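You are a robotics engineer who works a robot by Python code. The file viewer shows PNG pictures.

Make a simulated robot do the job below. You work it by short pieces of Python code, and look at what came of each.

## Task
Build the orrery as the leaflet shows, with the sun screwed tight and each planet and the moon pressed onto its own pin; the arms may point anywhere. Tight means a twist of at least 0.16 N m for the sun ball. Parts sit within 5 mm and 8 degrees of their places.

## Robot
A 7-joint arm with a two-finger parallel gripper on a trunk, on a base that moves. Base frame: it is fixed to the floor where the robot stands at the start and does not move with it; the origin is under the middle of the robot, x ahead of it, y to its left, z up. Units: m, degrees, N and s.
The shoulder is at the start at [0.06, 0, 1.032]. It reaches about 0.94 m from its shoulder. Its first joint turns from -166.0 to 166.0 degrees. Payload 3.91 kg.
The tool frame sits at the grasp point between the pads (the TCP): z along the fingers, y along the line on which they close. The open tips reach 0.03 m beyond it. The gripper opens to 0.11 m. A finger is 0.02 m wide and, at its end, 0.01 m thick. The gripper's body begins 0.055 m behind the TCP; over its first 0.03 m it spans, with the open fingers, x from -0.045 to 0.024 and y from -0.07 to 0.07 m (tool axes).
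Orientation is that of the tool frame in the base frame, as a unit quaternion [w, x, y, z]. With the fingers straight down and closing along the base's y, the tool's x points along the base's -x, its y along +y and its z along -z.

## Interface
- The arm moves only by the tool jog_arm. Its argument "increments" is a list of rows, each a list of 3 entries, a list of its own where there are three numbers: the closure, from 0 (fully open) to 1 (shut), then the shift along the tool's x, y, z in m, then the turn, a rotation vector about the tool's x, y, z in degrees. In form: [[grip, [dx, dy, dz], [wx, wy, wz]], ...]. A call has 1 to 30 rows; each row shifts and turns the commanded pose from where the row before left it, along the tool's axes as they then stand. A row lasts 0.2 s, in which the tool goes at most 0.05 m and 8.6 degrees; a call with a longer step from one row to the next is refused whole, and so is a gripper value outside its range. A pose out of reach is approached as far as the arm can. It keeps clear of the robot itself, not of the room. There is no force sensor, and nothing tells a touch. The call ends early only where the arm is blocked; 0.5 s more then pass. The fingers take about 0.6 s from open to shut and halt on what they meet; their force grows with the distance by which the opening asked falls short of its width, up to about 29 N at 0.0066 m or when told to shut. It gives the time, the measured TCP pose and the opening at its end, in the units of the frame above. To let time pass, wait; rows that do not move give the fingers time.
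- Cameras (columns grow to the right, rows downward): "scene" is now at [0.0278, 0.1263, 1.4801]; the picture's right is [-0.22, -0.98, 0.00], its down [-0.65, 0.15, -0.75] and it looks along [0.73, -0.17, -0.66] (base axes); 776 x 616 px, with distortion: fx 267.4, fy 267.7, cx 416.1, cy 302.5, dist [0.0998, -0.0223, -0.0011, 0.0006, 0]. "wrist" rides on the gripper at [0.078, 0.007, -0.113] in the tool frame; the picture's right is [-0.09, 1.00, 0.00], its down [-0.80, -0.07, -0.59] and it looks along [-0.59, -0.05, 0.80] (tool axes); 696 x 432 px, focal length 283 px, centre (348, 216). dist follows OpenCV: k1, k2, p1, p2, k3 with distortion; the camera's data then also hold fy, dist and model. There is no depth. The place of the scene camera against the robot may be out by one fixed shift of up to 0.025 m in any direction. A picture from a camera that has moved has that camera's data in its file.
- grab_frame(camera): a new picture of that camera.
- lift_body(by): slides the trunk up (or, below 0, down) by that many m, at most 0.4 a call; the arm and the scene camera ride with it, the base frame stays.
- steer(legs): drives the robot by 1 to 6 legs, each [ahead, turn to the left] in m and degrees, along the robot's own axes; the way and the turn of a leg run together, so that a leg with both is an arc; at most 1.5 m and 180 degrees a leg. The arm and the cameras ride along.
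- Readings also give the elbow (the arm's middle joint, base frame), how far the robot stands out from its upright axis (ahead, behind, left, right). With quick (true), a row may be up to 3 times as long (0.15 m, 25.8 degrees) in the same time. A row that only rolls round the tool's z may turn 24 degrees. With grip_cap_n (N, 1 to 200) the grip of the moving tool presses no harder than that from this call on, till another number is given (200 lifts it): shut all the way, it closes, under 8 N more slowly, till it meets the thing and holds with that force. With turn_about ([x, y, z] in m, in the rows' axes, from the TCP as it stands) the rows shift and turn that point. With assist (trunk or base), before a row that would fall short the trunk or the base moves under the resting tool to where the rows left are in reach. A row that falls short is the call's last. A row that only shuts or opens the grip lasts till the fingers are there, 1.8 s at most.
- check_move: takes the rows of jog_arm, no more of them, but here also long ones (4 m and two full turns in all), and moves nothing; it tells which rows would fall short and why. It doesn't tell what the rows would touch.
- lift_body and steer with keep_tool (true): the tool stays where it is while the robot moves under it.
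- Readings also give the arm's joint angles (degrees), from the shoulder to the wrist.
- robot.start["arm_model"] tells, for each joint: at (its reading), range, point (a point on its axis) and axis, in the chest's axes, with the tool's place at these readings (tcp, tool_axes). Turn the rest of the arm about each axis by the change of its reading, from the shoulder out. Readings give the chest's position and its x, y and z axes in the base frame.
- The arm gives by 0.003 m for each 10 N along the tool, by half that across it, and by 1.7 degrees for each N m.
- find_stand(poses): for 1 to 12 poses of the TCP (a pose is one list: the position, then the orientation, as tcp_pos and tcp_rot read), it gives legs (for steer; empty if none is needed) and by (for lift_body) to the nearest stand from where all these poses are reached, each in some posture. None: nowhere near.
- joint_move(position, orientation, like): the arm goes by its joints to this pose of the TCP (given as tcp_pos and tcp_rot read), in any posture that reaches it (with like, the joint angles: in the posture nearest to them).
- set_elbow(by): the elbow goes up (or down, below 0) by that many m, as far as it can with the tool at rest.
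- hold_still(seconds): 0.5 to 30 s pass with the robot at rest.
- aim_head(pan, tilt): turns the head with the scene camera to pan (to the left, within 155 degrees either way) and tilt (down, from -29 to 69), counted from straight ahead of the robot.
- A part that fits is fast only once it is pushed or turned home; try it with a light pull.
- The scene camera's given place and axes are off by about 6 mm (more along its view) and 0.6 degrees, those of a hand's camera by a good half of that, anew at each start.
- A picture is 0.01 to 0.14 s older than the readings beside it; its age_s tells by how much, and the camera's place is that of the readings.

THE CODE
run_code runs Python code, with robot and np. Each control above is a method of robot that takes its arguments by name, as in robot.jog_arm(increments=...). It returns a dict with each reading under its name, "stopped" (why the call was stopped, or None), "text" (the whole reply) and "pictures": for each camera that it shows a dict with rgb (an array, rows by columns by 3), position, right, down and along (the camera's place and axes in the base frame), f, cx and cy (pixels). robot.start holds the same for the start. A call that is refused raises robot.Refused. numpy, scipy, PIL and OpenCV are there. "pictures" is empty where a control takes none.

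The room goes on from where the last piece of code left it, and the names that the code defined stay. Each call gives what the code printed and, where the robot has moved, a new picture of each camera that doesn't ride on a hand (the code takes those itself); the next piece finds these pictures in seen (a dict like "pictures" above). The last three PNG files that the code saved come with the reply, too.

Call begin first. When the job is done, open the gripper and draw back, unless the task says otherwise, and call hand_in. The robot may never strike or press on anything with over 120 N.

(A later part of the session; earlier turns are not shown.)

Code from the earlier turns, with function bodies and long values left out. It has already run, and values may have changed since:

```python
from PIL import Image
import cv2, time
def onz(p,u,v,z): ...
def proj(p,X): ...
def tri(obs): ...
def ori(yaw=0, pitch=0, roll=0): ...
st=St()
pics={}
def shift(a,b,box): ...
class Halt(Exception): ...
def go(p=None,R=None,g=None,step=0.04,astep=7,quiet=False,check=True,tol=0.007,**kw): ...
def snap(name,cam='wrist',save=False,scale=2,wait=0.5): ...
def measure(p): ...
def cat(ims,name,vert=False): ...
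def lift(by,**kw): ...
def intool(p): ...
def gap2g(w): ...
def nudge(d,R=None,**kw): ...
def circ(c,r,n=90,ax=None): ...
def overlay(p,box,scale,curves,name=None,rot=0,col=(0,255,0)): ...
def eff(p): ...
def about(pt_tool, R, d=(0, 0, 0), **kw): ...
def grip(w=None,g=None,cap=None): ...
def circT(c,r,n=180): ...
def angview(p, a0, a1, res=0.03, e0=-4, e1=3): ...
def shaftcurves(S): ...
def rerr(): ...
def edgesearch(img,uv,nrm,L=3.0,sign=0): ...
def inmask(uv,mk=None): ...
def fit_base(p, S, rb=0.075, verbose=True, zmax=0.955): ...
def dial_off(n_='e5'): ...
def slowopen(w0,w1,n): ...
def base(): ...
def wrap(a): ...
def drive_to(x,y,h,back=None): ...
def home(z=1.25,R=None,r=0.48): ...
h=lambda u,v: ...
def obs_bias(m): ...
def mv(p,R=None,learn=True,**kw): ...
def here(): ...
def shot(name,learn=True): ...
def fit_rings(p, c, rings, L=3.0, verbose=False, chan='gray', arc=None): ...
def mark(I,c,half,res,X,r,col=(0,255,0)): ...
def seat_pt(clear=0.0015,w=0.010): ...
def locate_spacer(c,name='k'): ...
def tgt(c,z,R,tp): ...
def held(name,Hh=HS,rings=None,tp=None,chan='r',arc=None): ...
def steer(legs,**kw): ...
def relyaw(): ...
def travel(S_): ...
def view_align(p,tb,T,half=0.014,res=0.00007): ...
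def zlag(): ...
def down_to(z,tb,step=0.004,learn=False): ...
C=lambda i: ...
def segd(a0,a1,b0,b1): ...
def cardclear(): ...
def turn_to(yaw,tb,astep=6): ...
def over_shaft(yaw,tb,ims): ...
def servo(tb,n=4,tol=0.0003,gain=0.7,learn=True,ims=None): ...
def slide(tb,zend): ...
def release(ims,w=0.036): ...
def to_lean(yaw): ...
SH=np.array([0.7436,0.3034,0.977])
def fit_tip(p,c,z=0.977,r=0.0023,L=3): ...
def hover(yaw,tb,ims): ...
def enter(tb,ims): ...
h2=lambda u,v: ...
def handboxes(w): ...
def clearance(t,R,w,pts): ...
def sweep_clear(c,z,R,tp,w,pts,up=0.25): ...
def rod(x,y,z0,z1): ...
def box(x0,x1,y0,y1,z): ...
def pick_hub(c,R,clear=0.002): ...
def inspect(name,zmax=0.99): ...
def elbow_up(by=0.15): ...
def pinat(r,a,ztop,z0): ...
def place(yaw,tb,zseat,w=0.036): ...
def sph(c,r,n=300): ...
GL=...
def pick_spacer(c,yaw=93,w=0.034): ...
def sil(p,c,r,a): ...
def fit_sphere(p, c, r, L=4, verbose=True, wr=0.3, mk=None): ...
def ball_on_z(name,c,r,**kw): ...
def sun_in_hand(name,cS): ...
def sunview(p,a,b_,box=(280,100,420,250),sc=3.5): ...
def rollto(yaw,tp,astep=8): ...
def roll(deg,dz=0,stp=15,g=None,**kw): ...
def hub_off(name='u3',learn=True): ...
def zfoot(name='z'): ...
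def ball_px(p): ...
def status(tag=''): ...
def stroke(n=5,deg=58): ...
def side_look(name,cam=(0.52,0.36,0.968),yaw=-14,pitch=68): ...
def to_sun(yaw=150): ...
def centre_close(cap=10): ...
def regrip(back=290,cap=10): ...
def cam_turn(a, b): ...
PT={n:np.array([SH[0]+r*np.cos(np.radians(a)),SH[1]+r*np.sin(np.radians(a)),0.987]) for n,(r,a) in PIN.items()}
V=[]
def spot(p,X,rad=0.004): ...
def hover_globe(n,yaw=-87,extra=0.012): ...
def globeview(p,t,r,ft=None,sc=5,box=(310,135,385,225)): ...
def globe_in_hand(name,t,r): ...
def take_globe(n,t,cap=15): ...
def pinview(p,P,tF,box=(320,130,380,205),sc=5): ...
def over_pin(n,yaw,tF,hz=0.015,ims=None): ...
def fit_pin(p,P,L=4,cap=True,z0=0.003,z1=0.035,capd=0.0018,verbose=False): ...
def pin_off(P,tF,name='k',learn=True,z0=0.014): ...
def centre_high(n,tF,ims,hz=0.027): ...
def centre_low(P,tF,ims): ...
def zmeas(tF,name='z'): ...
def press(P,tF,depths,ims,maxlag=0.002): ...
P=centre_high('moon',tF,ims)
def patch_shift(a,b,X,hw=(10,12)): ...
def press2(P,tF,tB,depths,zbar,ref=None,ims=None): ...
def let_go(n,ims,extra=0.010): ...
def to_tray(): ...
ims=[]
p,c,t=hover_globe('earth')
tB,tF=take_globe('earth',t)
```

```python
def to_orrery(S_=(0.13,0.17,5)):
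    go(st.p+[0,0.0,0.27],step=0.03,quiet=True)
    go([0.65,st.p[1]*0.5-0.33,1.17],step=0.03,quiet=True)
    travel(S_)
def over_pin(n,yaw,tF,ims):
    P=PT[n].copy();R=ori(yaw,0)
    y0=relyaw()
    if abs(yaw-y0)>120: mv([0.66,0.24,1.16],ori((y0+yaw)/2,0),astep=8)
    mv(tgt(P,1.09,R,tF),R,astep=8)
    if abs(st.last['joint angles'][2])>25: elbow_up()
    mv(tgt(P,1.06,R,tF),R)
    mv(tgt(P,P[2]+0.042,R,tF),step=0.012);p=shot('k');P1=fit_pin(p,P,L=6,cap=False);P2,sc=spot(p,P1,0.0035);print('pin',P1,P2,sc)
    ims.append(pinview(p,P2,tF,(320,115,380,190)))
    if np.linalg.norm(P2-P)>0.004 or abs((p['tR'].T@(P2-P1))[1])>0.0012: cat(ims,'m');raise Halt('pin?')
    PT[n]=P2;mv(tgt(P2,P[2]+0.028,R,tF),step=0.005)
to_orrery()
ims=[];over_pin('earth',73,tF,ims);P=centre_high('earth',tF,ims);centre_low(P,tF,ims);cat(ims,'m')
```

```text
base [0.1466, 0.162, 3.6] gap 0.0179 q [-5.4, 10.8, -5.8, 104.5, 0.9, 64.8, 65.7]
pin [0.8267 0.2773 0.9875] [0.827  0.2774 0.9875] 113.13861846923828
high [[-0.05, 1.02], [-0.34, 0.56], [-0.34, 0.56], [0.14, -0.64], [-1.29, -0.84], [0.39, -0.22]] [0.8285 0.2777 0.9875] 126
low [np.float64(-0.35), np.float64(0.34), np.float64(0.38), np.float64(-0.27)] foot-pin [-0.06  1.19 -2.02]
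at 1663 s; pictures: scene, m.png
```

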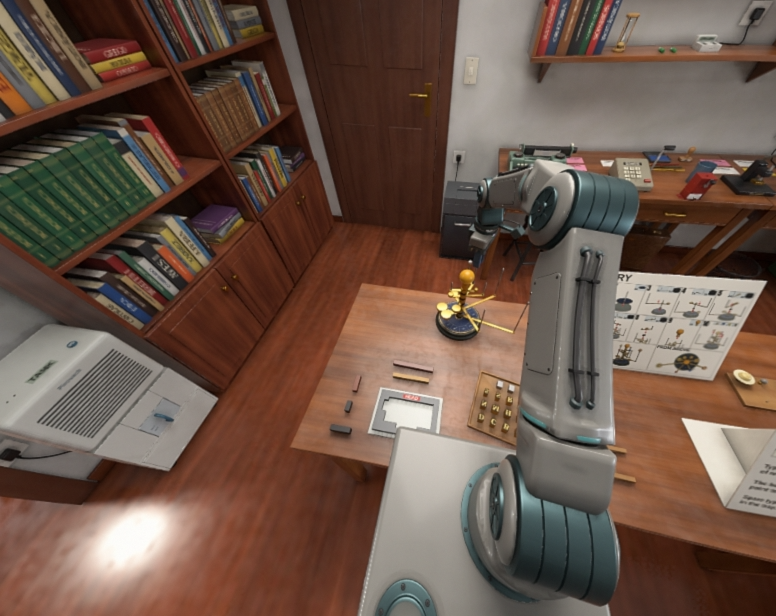

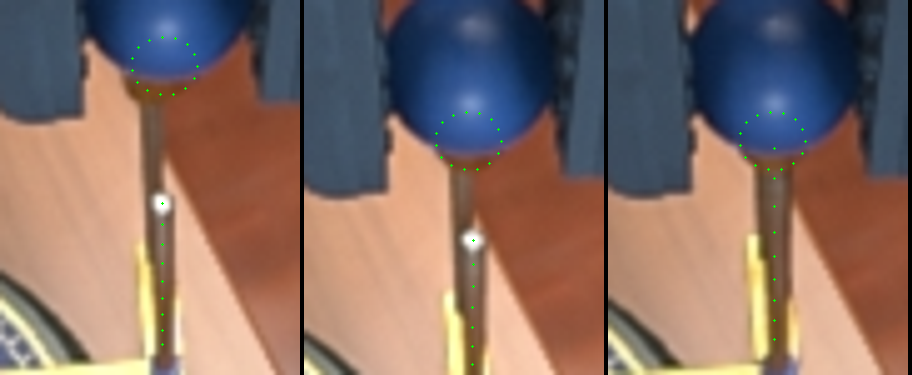

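```python
def seat(n,P,tF,tB,zbar,extra=(0.0105,0.012,0.0135),pull=(0.008,0.006,0.0045)):
    ims=[];snap('z');ref=pics['z']
    for d in (0.0,0.0015,0.003,0.0045,0.006,0.0075,0.009):
        down_to(P[2]-d,tF,0.0015);zf=zmeas(tF);q=pics['z'];er=eff(ref)
        sg=patch_shift(ref,q,er['tcp']+er['tR']@(tF+tB)/2,(7,16));Xb=np.array([P[0],P[1],zbar])
        print('cmd %.1f in %.1f'%(d*1e3,(P[2]-zf)*1e3),'globe px',np.round(sg,2),np.round(rerr(),2),st.last['finger_gap'])
        ims.append(overlay('z',(320,120,380,205),2.2,[],None,180))
        if d<0.005 and (zf-(P[2]-d)>0.0022 or abs(sg).max()>1.2): cat(ims,'m');raise Halt('not entering')
    cat(ims,'m');ims=[]
    press2(P,tF,tB,list(extra)+list(pull),zbar,ims=ims);cat(ims,'m2')
seat('earth',P,tF,tB,0.904)
```

```text
cmd 0.0 in 0.1 globe px [ 0.13 -0.04] [ 0.16 -0.02 -0.01] 0.0179
cmd 1.5 in 1.6 globe px [ 0.18 -0.06] [ 0.16 -0.02 -0.01] 0.0179
cmd 3.0 in 3.9 globe px [ 0.23 -0.05] [ 0.16 -0.02 -0.01] 0.0179
cmd 4.5 in 5.5 globe px [ 0.27 -0.08] [ 0.16 -0.02 -0.01] 0.0179
cmd 6.0 in 6.2 globe px [ 0.6  -0.05] [ 0.16 -0.02 -0.01] 0.0179
cmd 7.5 in 7.4 globe px [0.63 0.48] [ 0.25  0.04 -0.01] 0.0179
cmd 9.0 in 7.4 globe px [0.8  0.31] [ 0.25  0.04 -0.01] 0.0179
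cmd 10.5 in 8.9 bar closer by 0.14 mm du 1.43 globe px [0.7  0.28] [ 0.34  0.11 -0.01] 0.0179
cmd 12.0 in 9.7 bar closer by 0.13 mm du 2.24 globe px [0.63 0.58] [ 0.48 -0.07  0.09] 0.0179
cmd 13.5 in 10.9 bar closer by nan mm du nan globe px [0.36 0.65] [ 0.64 -0.1   0.15] 0.0179
cmd 8.0 in 8.1 bar closer by -0.61 mm du 0.53 globe px [0.2  0.16] [ 0.41  0.02 -0.01] 0.0179
cmd 6.0 in 5.8 bar closer by -1.01 mm du -1.03 globe px [-0.49  0.29] [ 0.32 -0.05 -0.01] 0.0179
cmd 4.5 in 5.8 bar closer by -1.28 mm du -1.73 globe px [-0.81  0.15] [ 0.25  0.04 -0.17] 0.0179
at 1677 s; pictures: scene, m.png, m2.png
```

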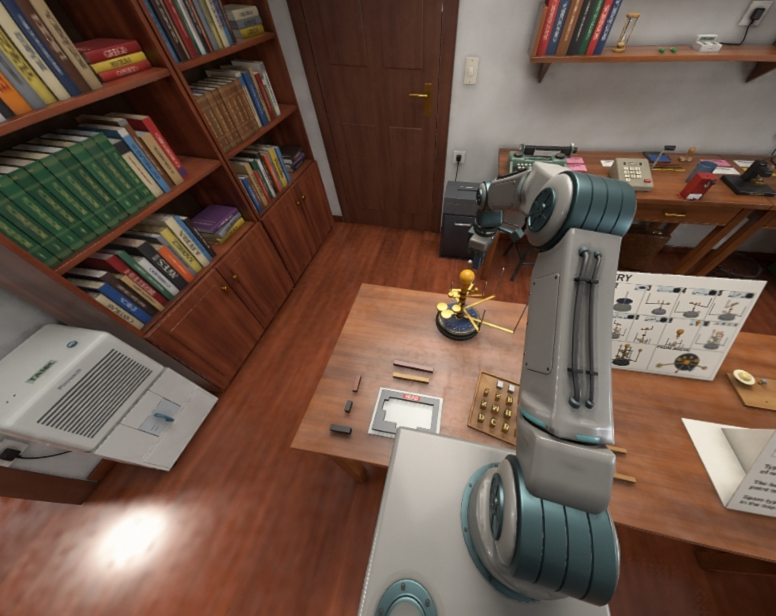

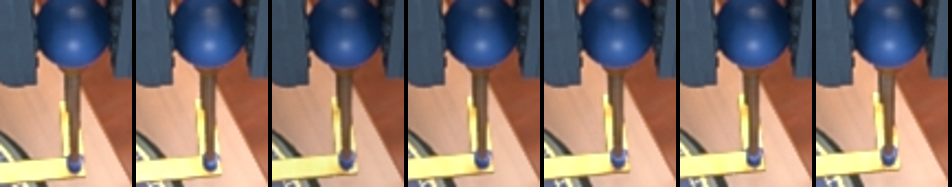

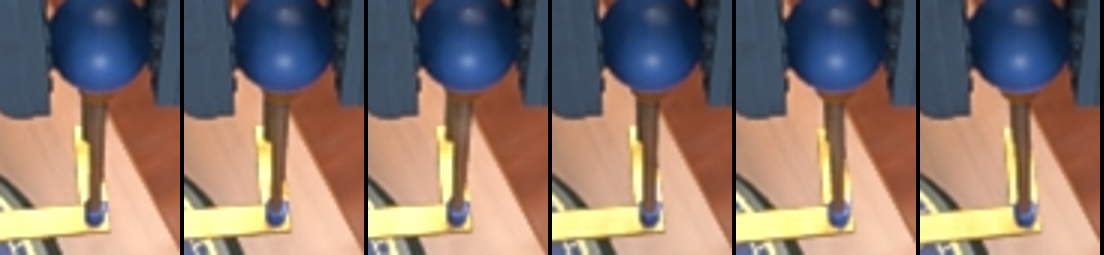

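```python
def finish(n,P,tF,again=0.012,neutral=0.007,extra=0.010):
    down_to(P[2]-again,tF,0.0015);print('in %.1f'%((P[2]-zmeas(tF))*1e3));down_to(P[2]-neutral,tF,0.0015)
    ims=[];p=let_go(n,ims,extra);cat(ims,'m2');return p
finish('earth',P,tF)
to_tray()
p,c,t=hover_globe('venus');tB,tF=take_globe('venus',t)
```

```text
in 9.5
gap 0.0302
base [0.1142, -0.497, -19.9] gap 0.0302 q [1.2, 10.8, 1.7, 104.9, -0.5, 64.2, 66.1]
[ 0.7331 -0.638   0.8083] 0.154
[ 0.7321 -0.6385  0.8083] tool [ 0.0567 -0.5916 20.0033] 0.131
gap 0.017
ball [ 0.6  -0.22 20.  ] foot [-4.   -0.85 36.72]
at 1719 s; pictures: scene, m2.png, m.png
```

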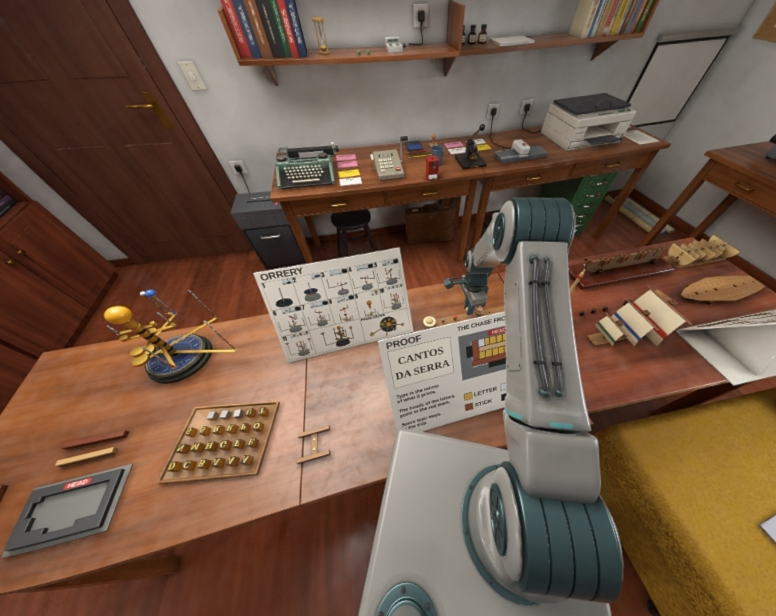

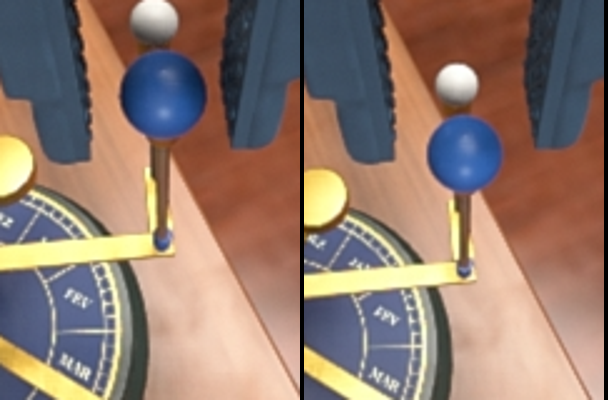

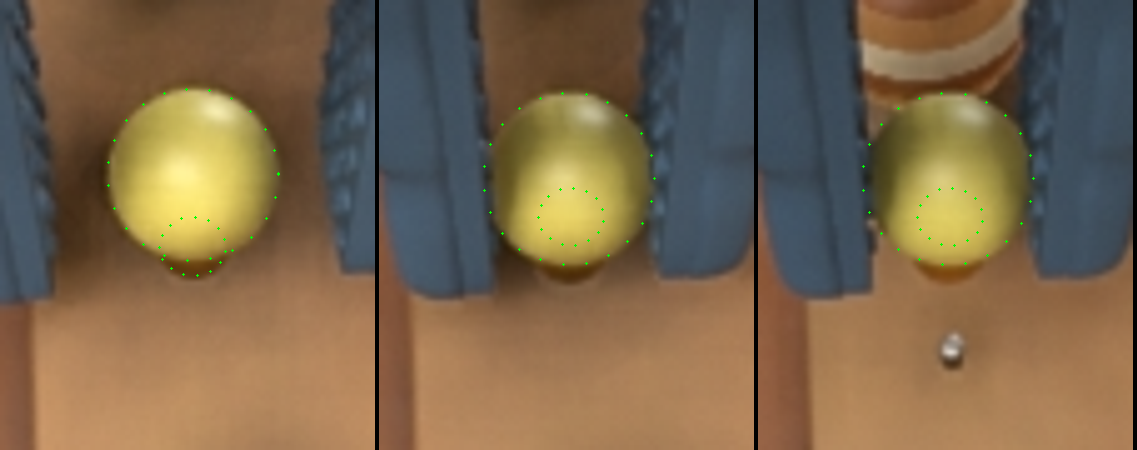

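```python
tF=np.array([0.0007,-0.0003,0.0367]);I0=globeview(pics['k2'],tB,0.0095,tF)
obS=sph([SH[0],SH[1],1.0135],0.022)
cl=sweep_clear(PT['venus'],PT['venus'][2]-0.011,ori(14,0),tF,0.03,np.vstack([obS,sph(PT['earth']+[0,0,0.01],0.01)]),0.1);print(cl);assert cl>0.006
to_orrery()
ims=[I0];over_pin('venus',14,tF,ims);P=centre_high('venus',tF,ims);centre_low(P,tF,ims);cat(ims,'m')
```

```text
0.010363871841730321
base [0.1379, 0.1847, 4.5] gap 0.017 q [-0.2, 10.7, 0.0, 104.5, -0.2, 64.6, 66.8]
pin [0.7592 0.2428 0.9876] [0.7601 0.243  0.9876] 85.96815490722656
high [[-1.09, 0.3], [0.12, 0.02]] [0.7601 0.2429 0.9876] 84
low [np.float64(-0.69), np.float64(-0.67), np.float64(-0.67), np.float64(0.23)] foot-pin [-0.45 -1.17 -2.05]
at 1750 s; pictures: scene, m.png
```

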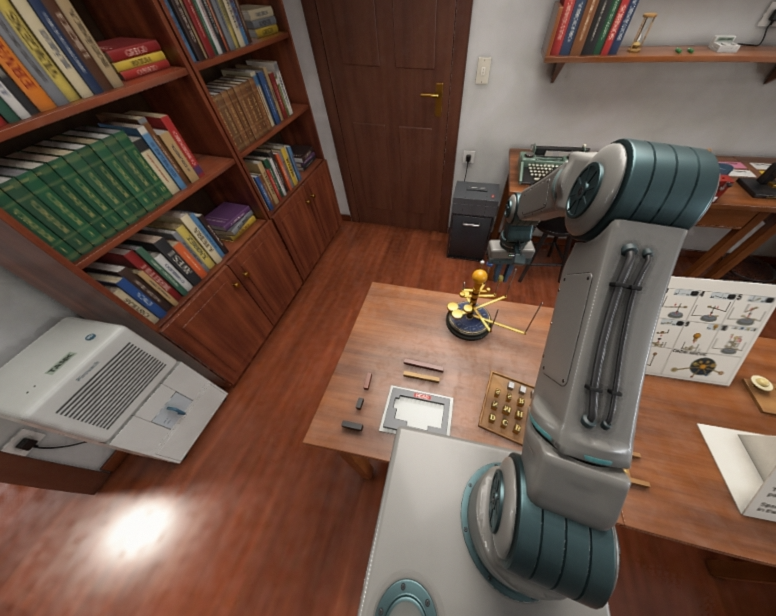

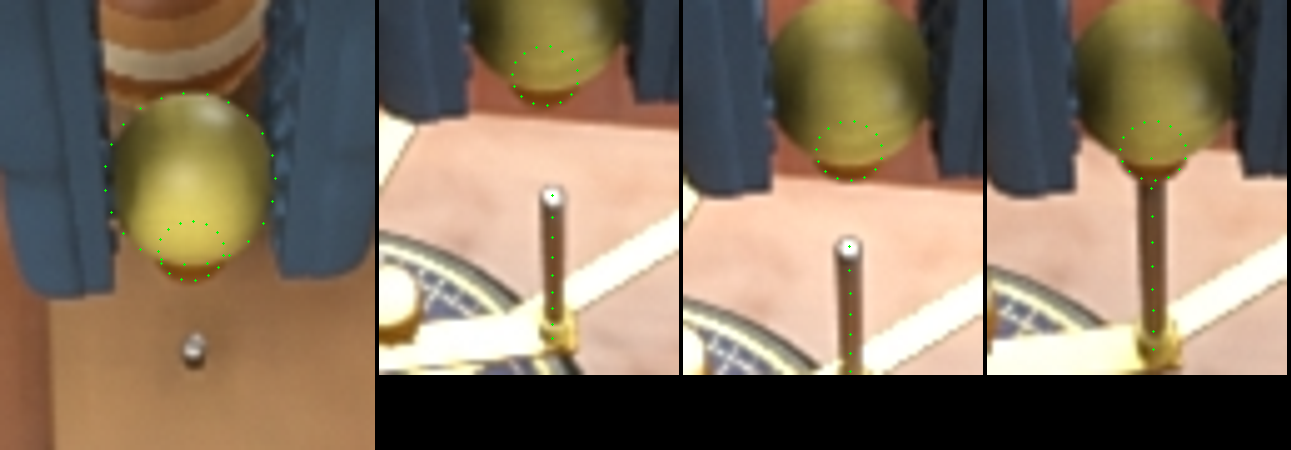

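```python
seat('venus',P,tF,tB,0.929,extra=(0.0105,0.012),pull=(0.008,0.006,0.0045))
```

```text
cmd 0.0 in 0.8 globe px [ 1.08 -0.3 ] [-0.1  -0.13  0.22] 0.017
cmd 1.5 in 1.3 globe px [ 0.38 -0.2 ] [-0.1  -0.13  0.22] 0.017
cmd 3.0 in 3.5 globe px [-0.06  0.06] [-0.1  -0.13  0.22] 0.017
cmd 4.5 in 4.5 globe px [-0.11  0.07] [-0.1  -0.13  0.22] 0.017
cmd 6.0 in 6.2 globe px [-0.11  0.03] [-0.1  -0.13  0.22] 0.017
cmd 7.5 in 6.9 globe px [-0.11  0.05] [-0.1  -0.13  0.22] 0.017
cmd 9.0 in 8.7 globe px [-0.42 -0.12] [-0.1  -0.13  0.22] 0.017
cmd 10.5 in 10.4 bar closer by 0.04 mm du 0.63 globe px [ 0.2  -0.07] [ 0.01 -0.11  0.22] 0.017
cmd 12.0 in 10.8 bar closer by 0.28 mm du 1.22 globe px [ 0.46 -0.19] [-0.1  -0.13  0.22] 0.017
cmd 8.0 in 8.6 bar closer by -0.29 mm du 0.64 globe px [0.45 0.19] [ 0.01 -0.11  0.11] 0.017
cmd 6.0 in 7.2 bar closer by -0.65 mm du -0.25 globe px [ 0.12 -0.05] [-0.23 -0.03  0.11] 0.017
cmd 4.5 in 5.1 bar closer by -4.89 mm du 0.64 globe px [ 0.33 -0.22] [-0.1  -0.13  0.22] 0.017
at 1763 s; pictures: scene, m.png, m2.png
```

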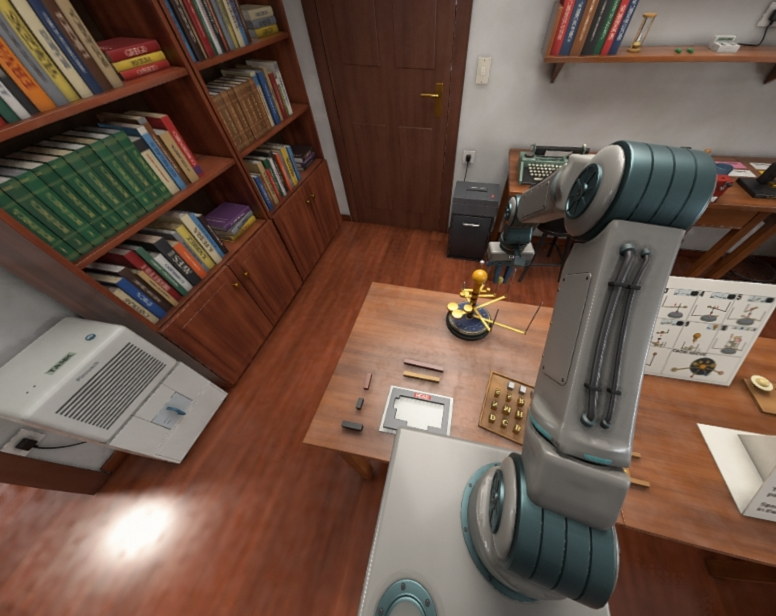

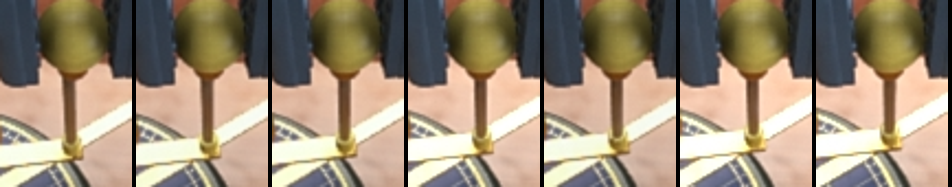

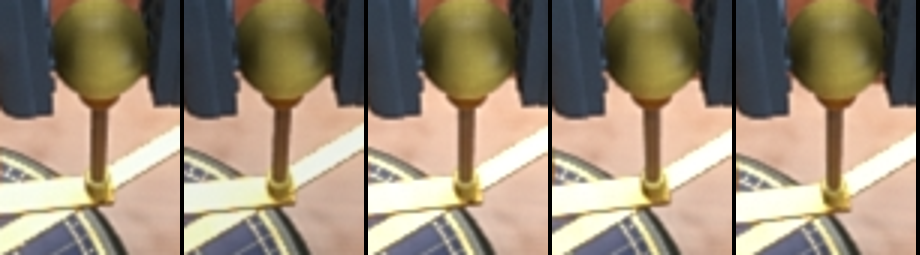

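```python
ims=[];ref=pics['z']
press2(P,tF,tB,[0.006,0.007,0.008,0.009,0.010,0.0115,0.013,0.0145,0.009,0.008,0.007,0.0065],0.929,ref=ref,ims=ims);cat(ims[::2],'m2')
```

```text
cmd 6.0 in 6.1 bar closer by 2.13 mm du -0.27 globe px [-0.09 -0.01] [-0.1  -0.13  0.22] 0.017
cmd 7.0 in 6.8 bar closer by 2.60 mm du -0.51 globe px [-0.12 -0.05] [-0.1  -0.13  0.22] 0.017
cmd 8.0 in 7.6 bar closer by 4.20 mm du -0.38 globe px [-0.13 -0.01] [-0.11 -0.01  0.22] 0.017
cmd 9.0 in 10.0 bar closer by 4.62 mm du -0.07 globe px [-0.19 -0.05] [-0.1  -0.13  0.22] 0.017
cmd 10.0 in 9.7 bar closer by 4.78 mm du 0.45 globe px [-0.21 -0.07] [ 0.01 -0.11  0.22] 0.017
cmd 11.5 in 10.7 bar closer by 4.90 mm du 1.01 globe px [-0.19 -0.02] [ 0.03 -0.23  0.22] 0.017
cmd 13.0 in 10.9 bar closer by 5.26 mm du 1.33 globe px [-0.15 -0.02] [ 0.03 -0.23  0.22] 0.017
cmd 14.5 in 12.4 bar closer by 5.39 mm du 1.73 globe px [-0.07  0.03] [ 0.03 -0.23  0.22] 0.017
cmd 9.0 in 9.6 bar closer by 4.13 mm du -0.41 globe px [-0.13 -0.06] [-0.09 -0.24  0.11] 0.017
cmd 8.0 in 8.4 bar closer by 3.24 mm du -0.37 globe px [-0.07 -0.02] [-0.09 -0.24  0.22] 0.017
cmd 7.0 in 7.2 bar closer by 2.27 mm du -0.02 globe px [ 0.   -0.02] [-0.09 -0.24  0.22] 0.017
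cmd 6.5 in 6.2 bar closer by 1.30 mm du -0.06 globe px [-0.03 -0.02] [-0.09 -0.24  0.22] 0.017
at 1775 s; pictures: scene, m2.png
```

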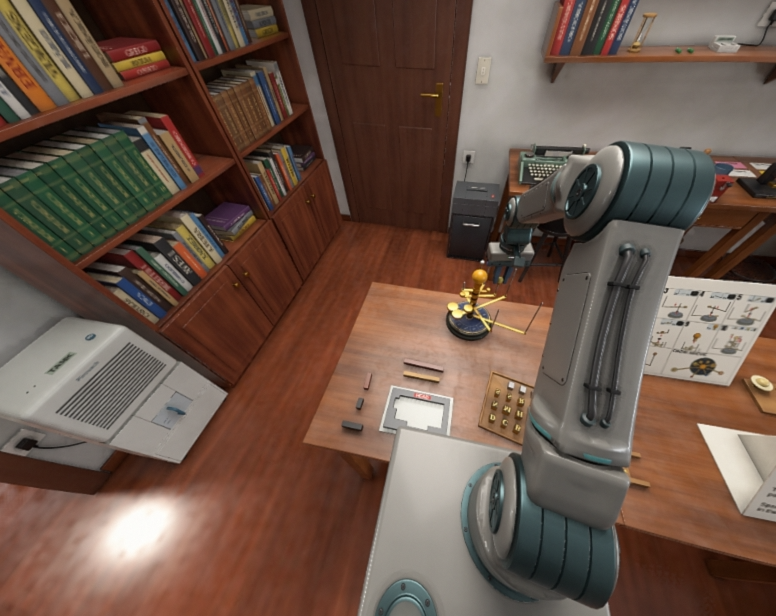

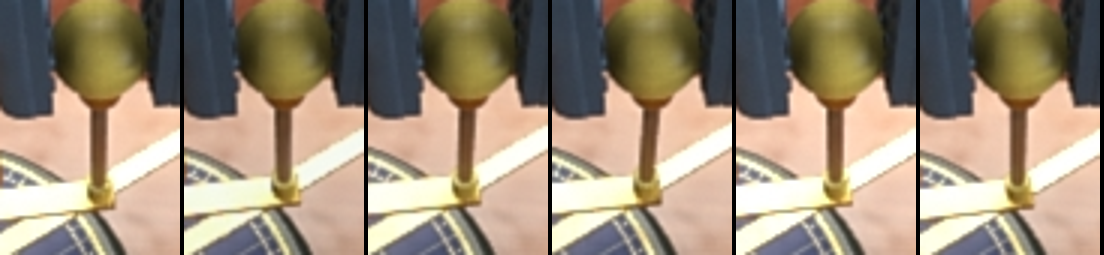

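```python
ims=[];centre_low(P,tF,ims);snap('z');ref=pics['z']
press2(P,tF,tB,[0.001,0.003,0.005,0.006,0.007,0.008,0.009,0.010,0.011,0.012,0.009,0.008,0.007,0.0065],0.929,ref=ref,ims=ims);cat(ims[::3],'m2')
```

```text
low [np.float64(0.68), np.float64(-0.44), np.float64(-0.44), np.float64(0.48), np.float64(0.48), np.float64(0.44)] foot-pin [-0.32 -0.44 -2.02]
cmd 1.0 in 0.3 bar closer by 3.37 mm du -1.04 globe px [-1.06  0.02] [-0.09 -0.24  0.22] 0.017
cmd 3.0 in 3.2 bar closer by 3.36 mm du -0.37 globe px [-0.94  0.04] [ 0.03 -0.23  0.22] 0.017
cmd 5.0 in 5.1 bar closer by 5.75 mm du -0.93 globe px [-0.86  0.08] [-0.1  -0.13  0.11] 0.017
cmd 6.0 in 7.0 bar closer by 6.69 mm du -0.87 globe px [-0.84  0.1 ] [-0.1  -0.13  0.22] 0.017
cmd 7.0 in 7.4 bar closer by 7.13 mm du 0.01 globe px [-0.28  0.01] [-0.09 -0.24  0.22] 0.017
cmd 8.0 in 8.8 bar closer by 8.36 mm du 0.10 globe px [-0.29 -0.02] [-0.09 -0.24  0.22] 0.017
cmd 9.0 in 8.4 bar closer by 7.41 mm du 0.16 globe px [-0.28 -0.04] [-0.09 -0.24  0.22] 0.017
cmd 10.0 in 10.1 bar closer by 8.74 mm du 0.68 globe px [-0.28 -0.03] [-0.09 -0.24  0.22] 0.017
cmd 11.0 in 10.1 bar closer by 8.84 mm du 0.73 globe px [-0.29  0.01] [-0.09 -0.24  0.22] 0.017
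cmd 12.0 in 10.1 bar closer by 8.84 mm du 1.27 globe px [-0.08  0.12] [ 0.03 -0.23  0.22] 0.017
cmd 9.0 in 8.5 bar closer by 7.94 mm du 0.19 globe px [-0.2   0.07] [ 0.03 -0.23  0.22] 0.017
cmd 8.0 in 8.5 bar closer by 7.90 mm du 0.18 globe px [-0.16  0.11] [-0.09 -0.24  0.22] 0.017
cmd 7.0 in 8.2 bar closer by 7.18 mm du -0.29 globe px [-0.37 -0.01] [ 0.01 -0.11  0.11] 0.017
cmd 6.5 in 8.2 bar closer by 7.36 mm du -0.27 globe px [-0.38 -0.03] [ 0.01 -0.11  0.11] 0.017
at 1796 s; pictures: scene, m2.png
```

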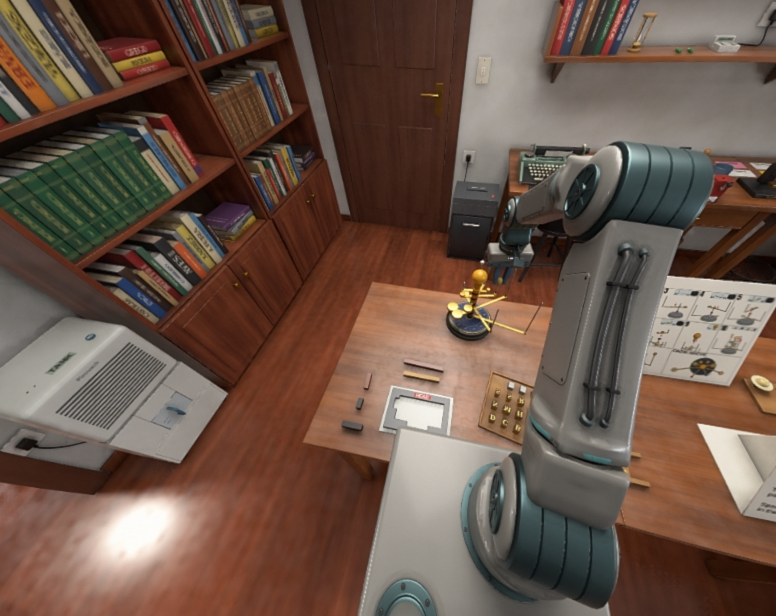

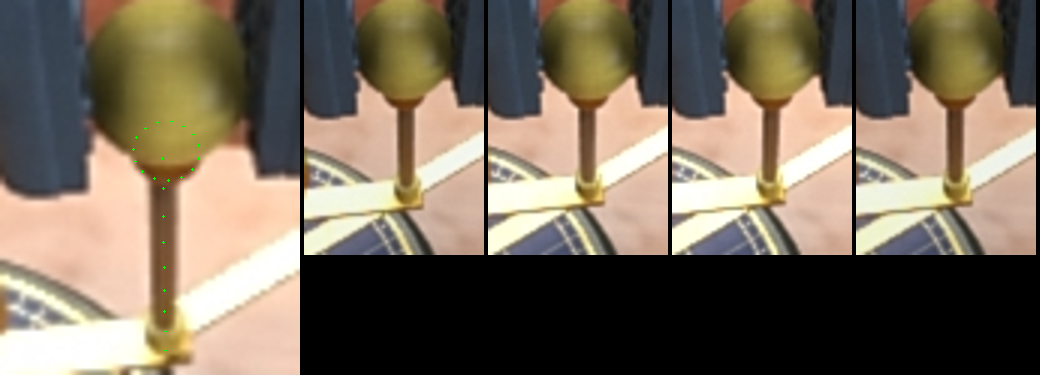

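```python
finish('venus',P,tF,again=0.010,neutral=0.0087,extra=0.008)
to_tray()
p,c,t=hover_globe('mercury');tB,tF=take_globe('mercury',t)
```

```text
in 8.9
gap 0.0268
base [0.1432, -0.475, -20.1] gap 0.0268 q [2.7, 10.5, 2.6, 105.0, -0.6, 64.5, 66.8]
[ 0.7278 -0.5491  0.8053] 0.163
[ 0.7277 -0.5488  0.8053] tool [-0.0604  0.0372 20.0261] 0.142
gap 0.012
ball [ 0.44 -0.45 20.03] foot [ 0.1  -0.36 34.23]
at 1835 s; pictures: scene, m2.png, m.png
```

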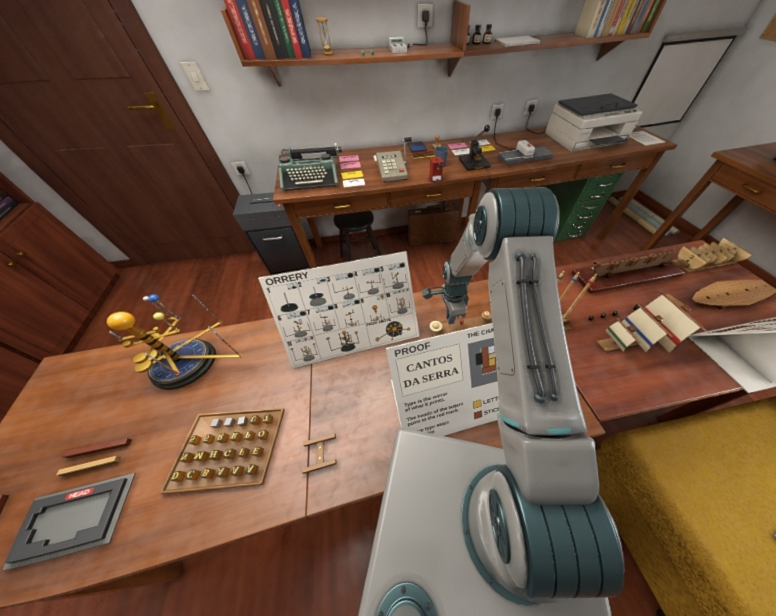

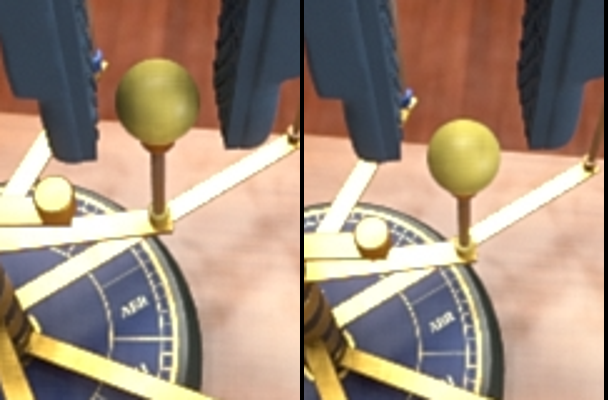

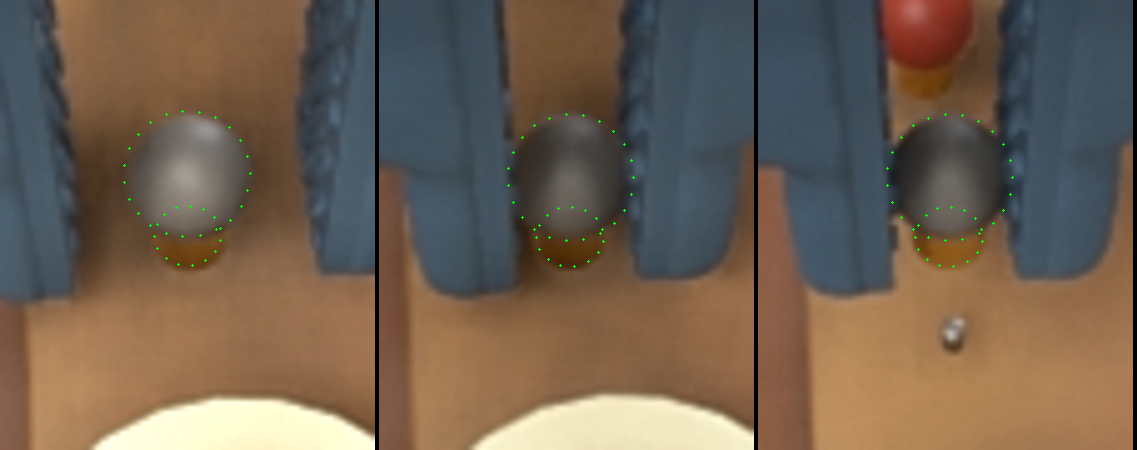

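```python
tF=np.array([0.0003,-0.00035,0.0342])
Pm=onz(V[1],*proj(V[1],PT['mercury'])[0],0.9875);print(Pm,onz(V[0],*proj(V[0],PT['mercury'])[0],0.9875))
to_orrery()
obs=[];ims=[];lines=[]
for yaw in (8,-82):
    R=ori(yaw,0);mv(tgt(Pm,1.10,R,tF),R,astep=8);mv(tgt(Pm,1.06,R,tF));shot('k');mv(tgt(Pm,1.045,R,tF));p=shot('k')
    P1=fit_pin(p,Pm,L=5,cap=False,z1=0.022,verbose=True);P2,sc=spot(p,P1,0.003);print(P1,P2,sc);obs.append((p,*proj(p,P2)[0]));ims.append(pinview(p,P2,tF,(315,105,385,190)))
X,e=tri(obs);print(X,e,np.linalg.norm((X-SH)[:2]));cat(ims,'m')
```

```text
[0.7382 0.3444 0.9875] [0.7365 0.3431 0.9875]
base [0.1239, 0.1777, 4.8] gap 0.012 q [0.2, 10.6, 0.9, 104.3, -0.3, 65.0, 68.0]
pin d [-0.26 -0.22  0.05] 36 0.24
[0.738  0.3441 0.9875] [0.7376 0.3436 0.9875] 82.56753540039062
pin d [-0.7   0.12 -0.34] 36 0.09
[0.7375 0.3442 0.9875] [0.7372 0.3443 0.9875] 120.04137420654297
[0.7375 0.3438 0.9869] [0.00035241052015713757, 0.000352410520156948] 0.04088117697276703
at 1862 s; pictures: scene, m.png
```

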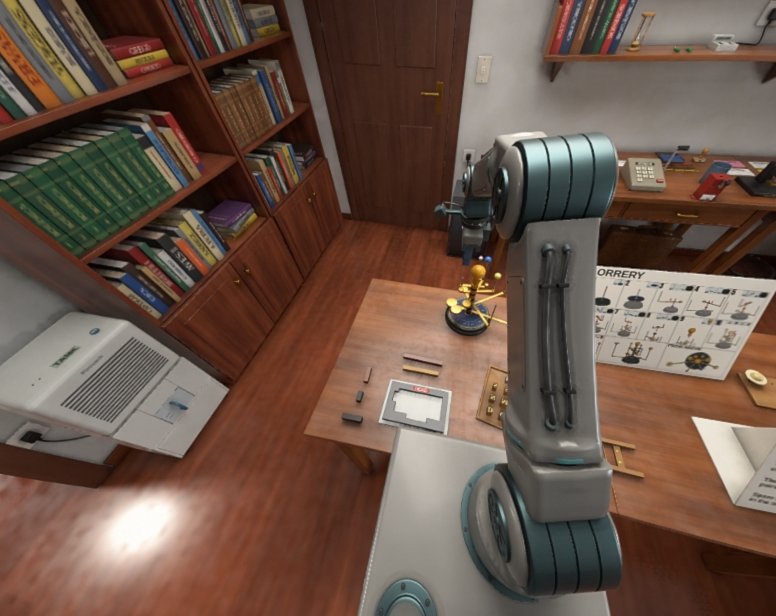

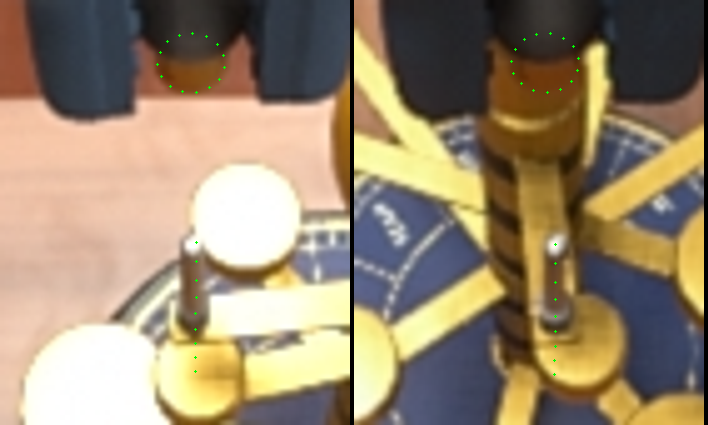

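```python
PT['mercury']=np.array([0.7375,0.3440,0.9872]);Z1=0.024
cl=sweep_clear(PT['mercury'],PT['mercury'][2]-0.011,ori(-82,0),tF,0.024,obS,0.1);print(cl);assert cl>0.006
def pin_off(P,tF,name='k',learn=True,z0=0.012):
    p=shot(name,learn);F=p['tcp']+p['tR']@tF;Q=np.array([F[0],F[1],P[2]])
    P1=fit_pin(p,Q,L=3.5,cap=False,z0=z0,z1=Z1);return p,(p['tR'].T@(P1-Q))[1],F
def centre_high(n,tF,ims):
    P=PT[n].copy();log=[]
    for i in range(6):
        p=shot('k');F=p['tcp']+p['tR']@tF;P1=fit_pin(p,P,cap=False,z1=Z1);P2,sc=spot(p,P1,0.0013)
        e=p['tR'].T@(P2-F);e[1]=(p['tR'].T@(P1-F))[1];log.append(np.round(e[:2]*1e3,2).tolist());P=np.array([*P2[:2],P[2]])
        if abs(e[0])<0.0004 and abs(e[1])<0.0004 or i==5: break
        nudge(st.R@[e[0]*0.7,e[1]*0.7,0])
    print('high',log,P2,round(sc));ims.append(pinview(p,P2,tF));return P
mv(tgt(PT['mercury'],0.9872+0.04,st.R,tF),step=0.006);shot('k');mv(tgt(PT['mercury'],0.9872+0.026,st.R,tF),step=0.005)
ims=[];P=centre_high('mercury',tF,ims);centre_low(P,tF,ims);cat(ims,'m')
```

```text
0.011076948877554187
high [[1.99, -0.17], [0.31, -0.16]] [0.737  0.3449 0.9872] 121
low [np.float64(-0.19)] foot-pin [-0.08  0.28 -2.13]
at 1868 s; pictures: scene, m.png
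```

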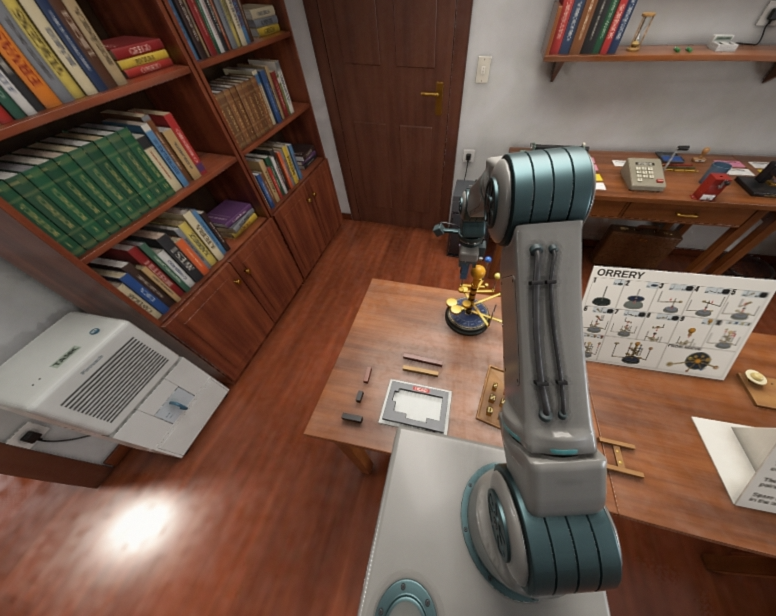

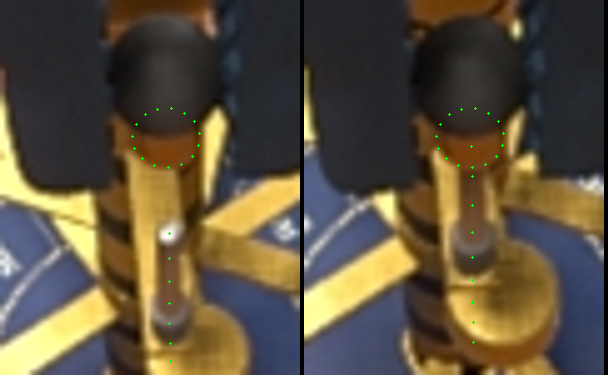

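```python
print(P,tF,tB,Z1)
print(here())
```

```text
[0.737  0.3449 0.9872] [ 0.0003 -0.0003  0.0342] [ 0.0004 -0.0004  0.02  ] 0.024
[0.7377 0.3447 1.0235]
at 1868 s; pictures: none, as the robot has not moved
```

```python
seat('mercury',P,tF,tB,0.954,extra=(0.0105,0.012),pull=(0.008,0.007))
```

```text
cmd 0.0 in -0.1 globe px [-0.06 -0.03] [-0.06 -0.25 -0.19] 0.012
cmd 1.5 in 1.8 globe px [-0.01 -0.01] [-0.06 -0.25 -0.19] 0.012
cmd 3.0 in 2.7 globe px [ 0.49 -0.1 ] [-0.06 -0.25 -0.19] 0.012
cmd 4.5 in 4.0 globe px [0.59 0.27] [-0.06 -0.25 -0.19] 0.012
cmd 6.0 in 6.5 globe px [0.75 0.15] [-0.06 -0.25 -0.19] 0.012
cmd 7.5 in 6.4 globe px [0.86 0.05] [-0.06 -0.25 -0.19] 0.012
cmd 9.0 in 8.9 globe px [0.89 0.37] [-0.06 -0.25 -0.19] 0.012
cmd 10.5 in 10.0 bar closer by 0.70 mm du -0.82 globe px [-0.4   0.15] [-0.06 -0.25 -0.19] 0.012
cmd 12.0 in 9.7 bar closer by 1.05 mm du -0.49 globe px [-0.13 -0.08] [-0.06 -0.25 -0.19] 0.012
cmd 8.0 in 8.2 bar closer by -1.76 mm du -0.31 globe px [-0.03 -0.08] [ 0.01 -0.16 -0.03] 0.012
cmd 7.0 in 8.2 bar closer by -2.02 mm du -0.39 globe px [-0.01 -0.07] [ 0.01 -0.16 -0.03] 0.012
at 1881 s; pictures: scene, m.png, m2.png
```

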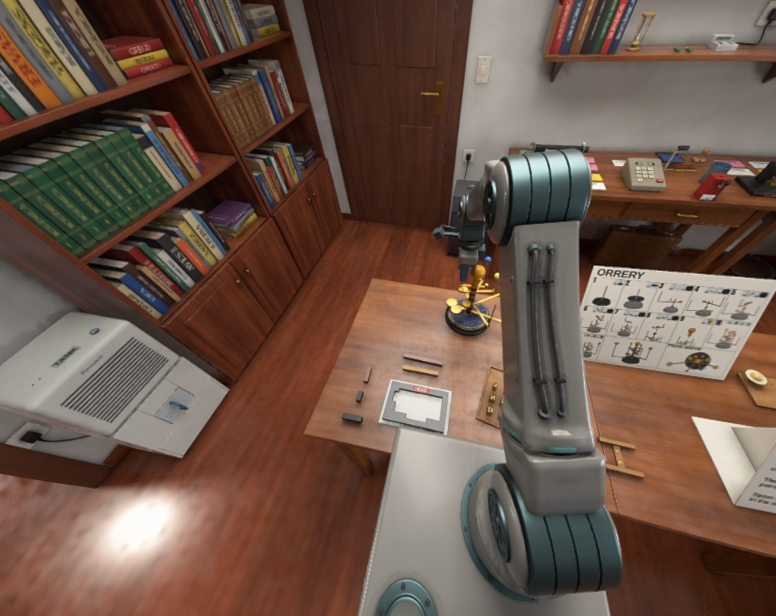

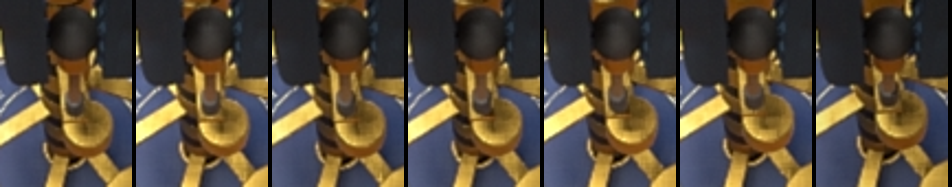

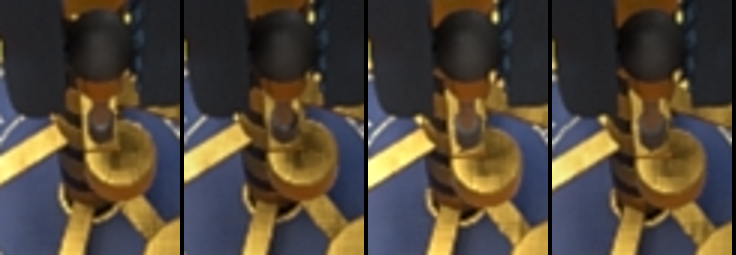

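```python
ims=[]
down_to(P[2]+0.004,tF,0.002)
centre_low(P,tF,ims)
snap('z');ref=pics['z']
for d in (0.0,0.003,0.006,0.0075,0.009):
    down_to(P[2]-d,tF,0.0015);zf=zmeas(tF);q=pics['z'];er=eff(ref)
    sg=patch_shift(ref,q,er['tcp']+er['tR']@(tF+tB)/2,(7,16))
    print('cmd %.1f in %.1f'%(d*1e3,(P[2]-zf)*1e3),'globe px',np.round(sg,2),np.round(rerr(),2),st.last['finger_gap'])
    if d<0.005 and (zf-(P[2]-d)>0.0022 or abs(sg).max()>1.2): raise Halt('not entering')
cat(ims,'m');ims=[]
ref=press2(P,tF,tB,[0.0105,0.012,0.013,0.0115,0.0105,0.0097,0.009],0.954,ims=ims);cat(ims,'m2')
```

```text
low [np.float64(-0.04)] foot-pin [-0.04  0.23 -1.89]
cmd 0.0 in 0.4 globe px [-0.17 -0.01] [ 0.02 -0.32 -0.11] 0.012
cmd 3.0 in 3.9 globe px [0.37 0.07] [ 0.02 -0.32 -0.11] 0.012
cmd 6.0 in 5.8 globe px [ 0.41 -0.25] [-0.05 -0.41 -0.11] 0.012
cmd 7.5 in 8.0 globe px [0.66 0.07] [ 0.02 -0.32 -0.11] 0.012
cmd 9.0 in 9.8 globe px [0.7  0.01] [ 0.02 -0.32 -0.11] 0.012
cmd 10.5 in 9.8 bar closer by 0.72 mm du 0.64 globe px [0.3  0.02] [-0.06 -0.25 -0.11] 0.012
cmd 12.0 in 10.3 bar closer by 1.44 mm du 0.48 globe px [-0.02  0.57] [-0.06 -0.25 -0.11] 0.012
cmd 13.0 in 12.1 bar closer by 2.52 mm du 0.38 globe px [0.25 0.73] [-0.06 -0.25 -0.11] 0.012
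cmd 11.5 in 11.6 bar closer by 1.50 mm du 0.30 globe px [-0.01  0.69] [-0.06 -0.25 -0.11] 0.012
cmd 10.5 in 9.4 bar closer by 0.46 mm du 0.11 globe px [0.02 0.47] [-0.05 -0.41 -0.11] 0.012
cmd 9.7 in 9.2 bar closer by 0.26 mm du 0.10 globe px [0.1  0.39] [-0.05 -0.41 -0.11] 0.012
cmd 9.0 in 9.0 bar closer by 0.22 mm du 0.11 globe px [0.11 0.47] [-0.05 -0.41 -0.11] 0.012
at 1896 s; pictures: scene, m.png, m2.png
```

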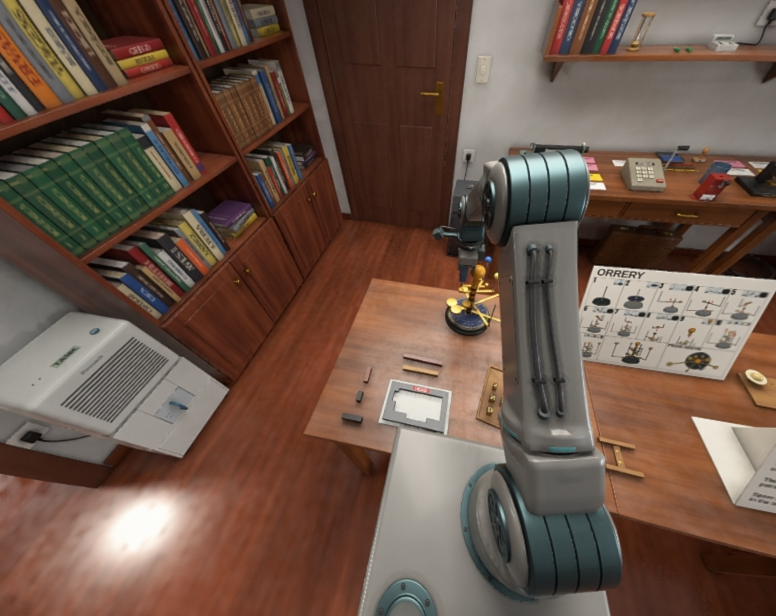

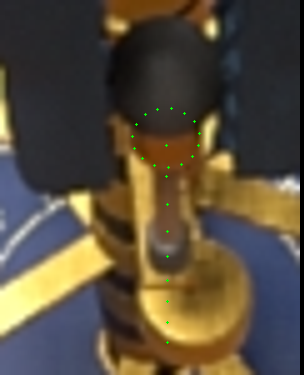

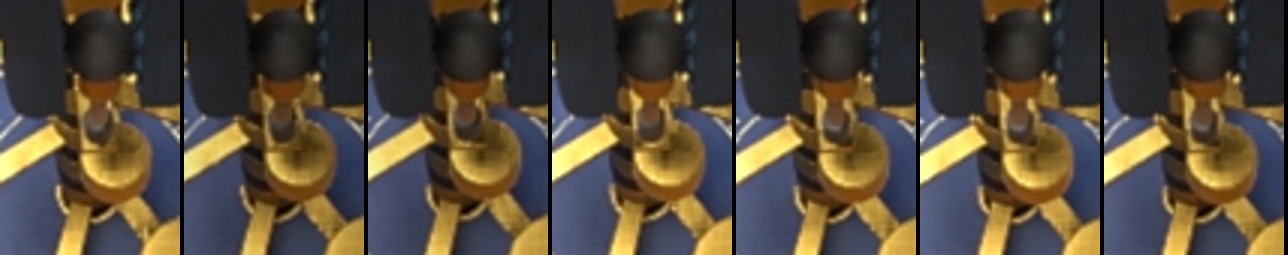

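```python
p=snap('z')
im=Image.fromarray(p['rgb'][40:300,200:500]).rotate(180).resize((1200,1040),Image.BICUBIC);im.save('m.png')
```

```text
at 1897 s; pictures: scene, m.png
```

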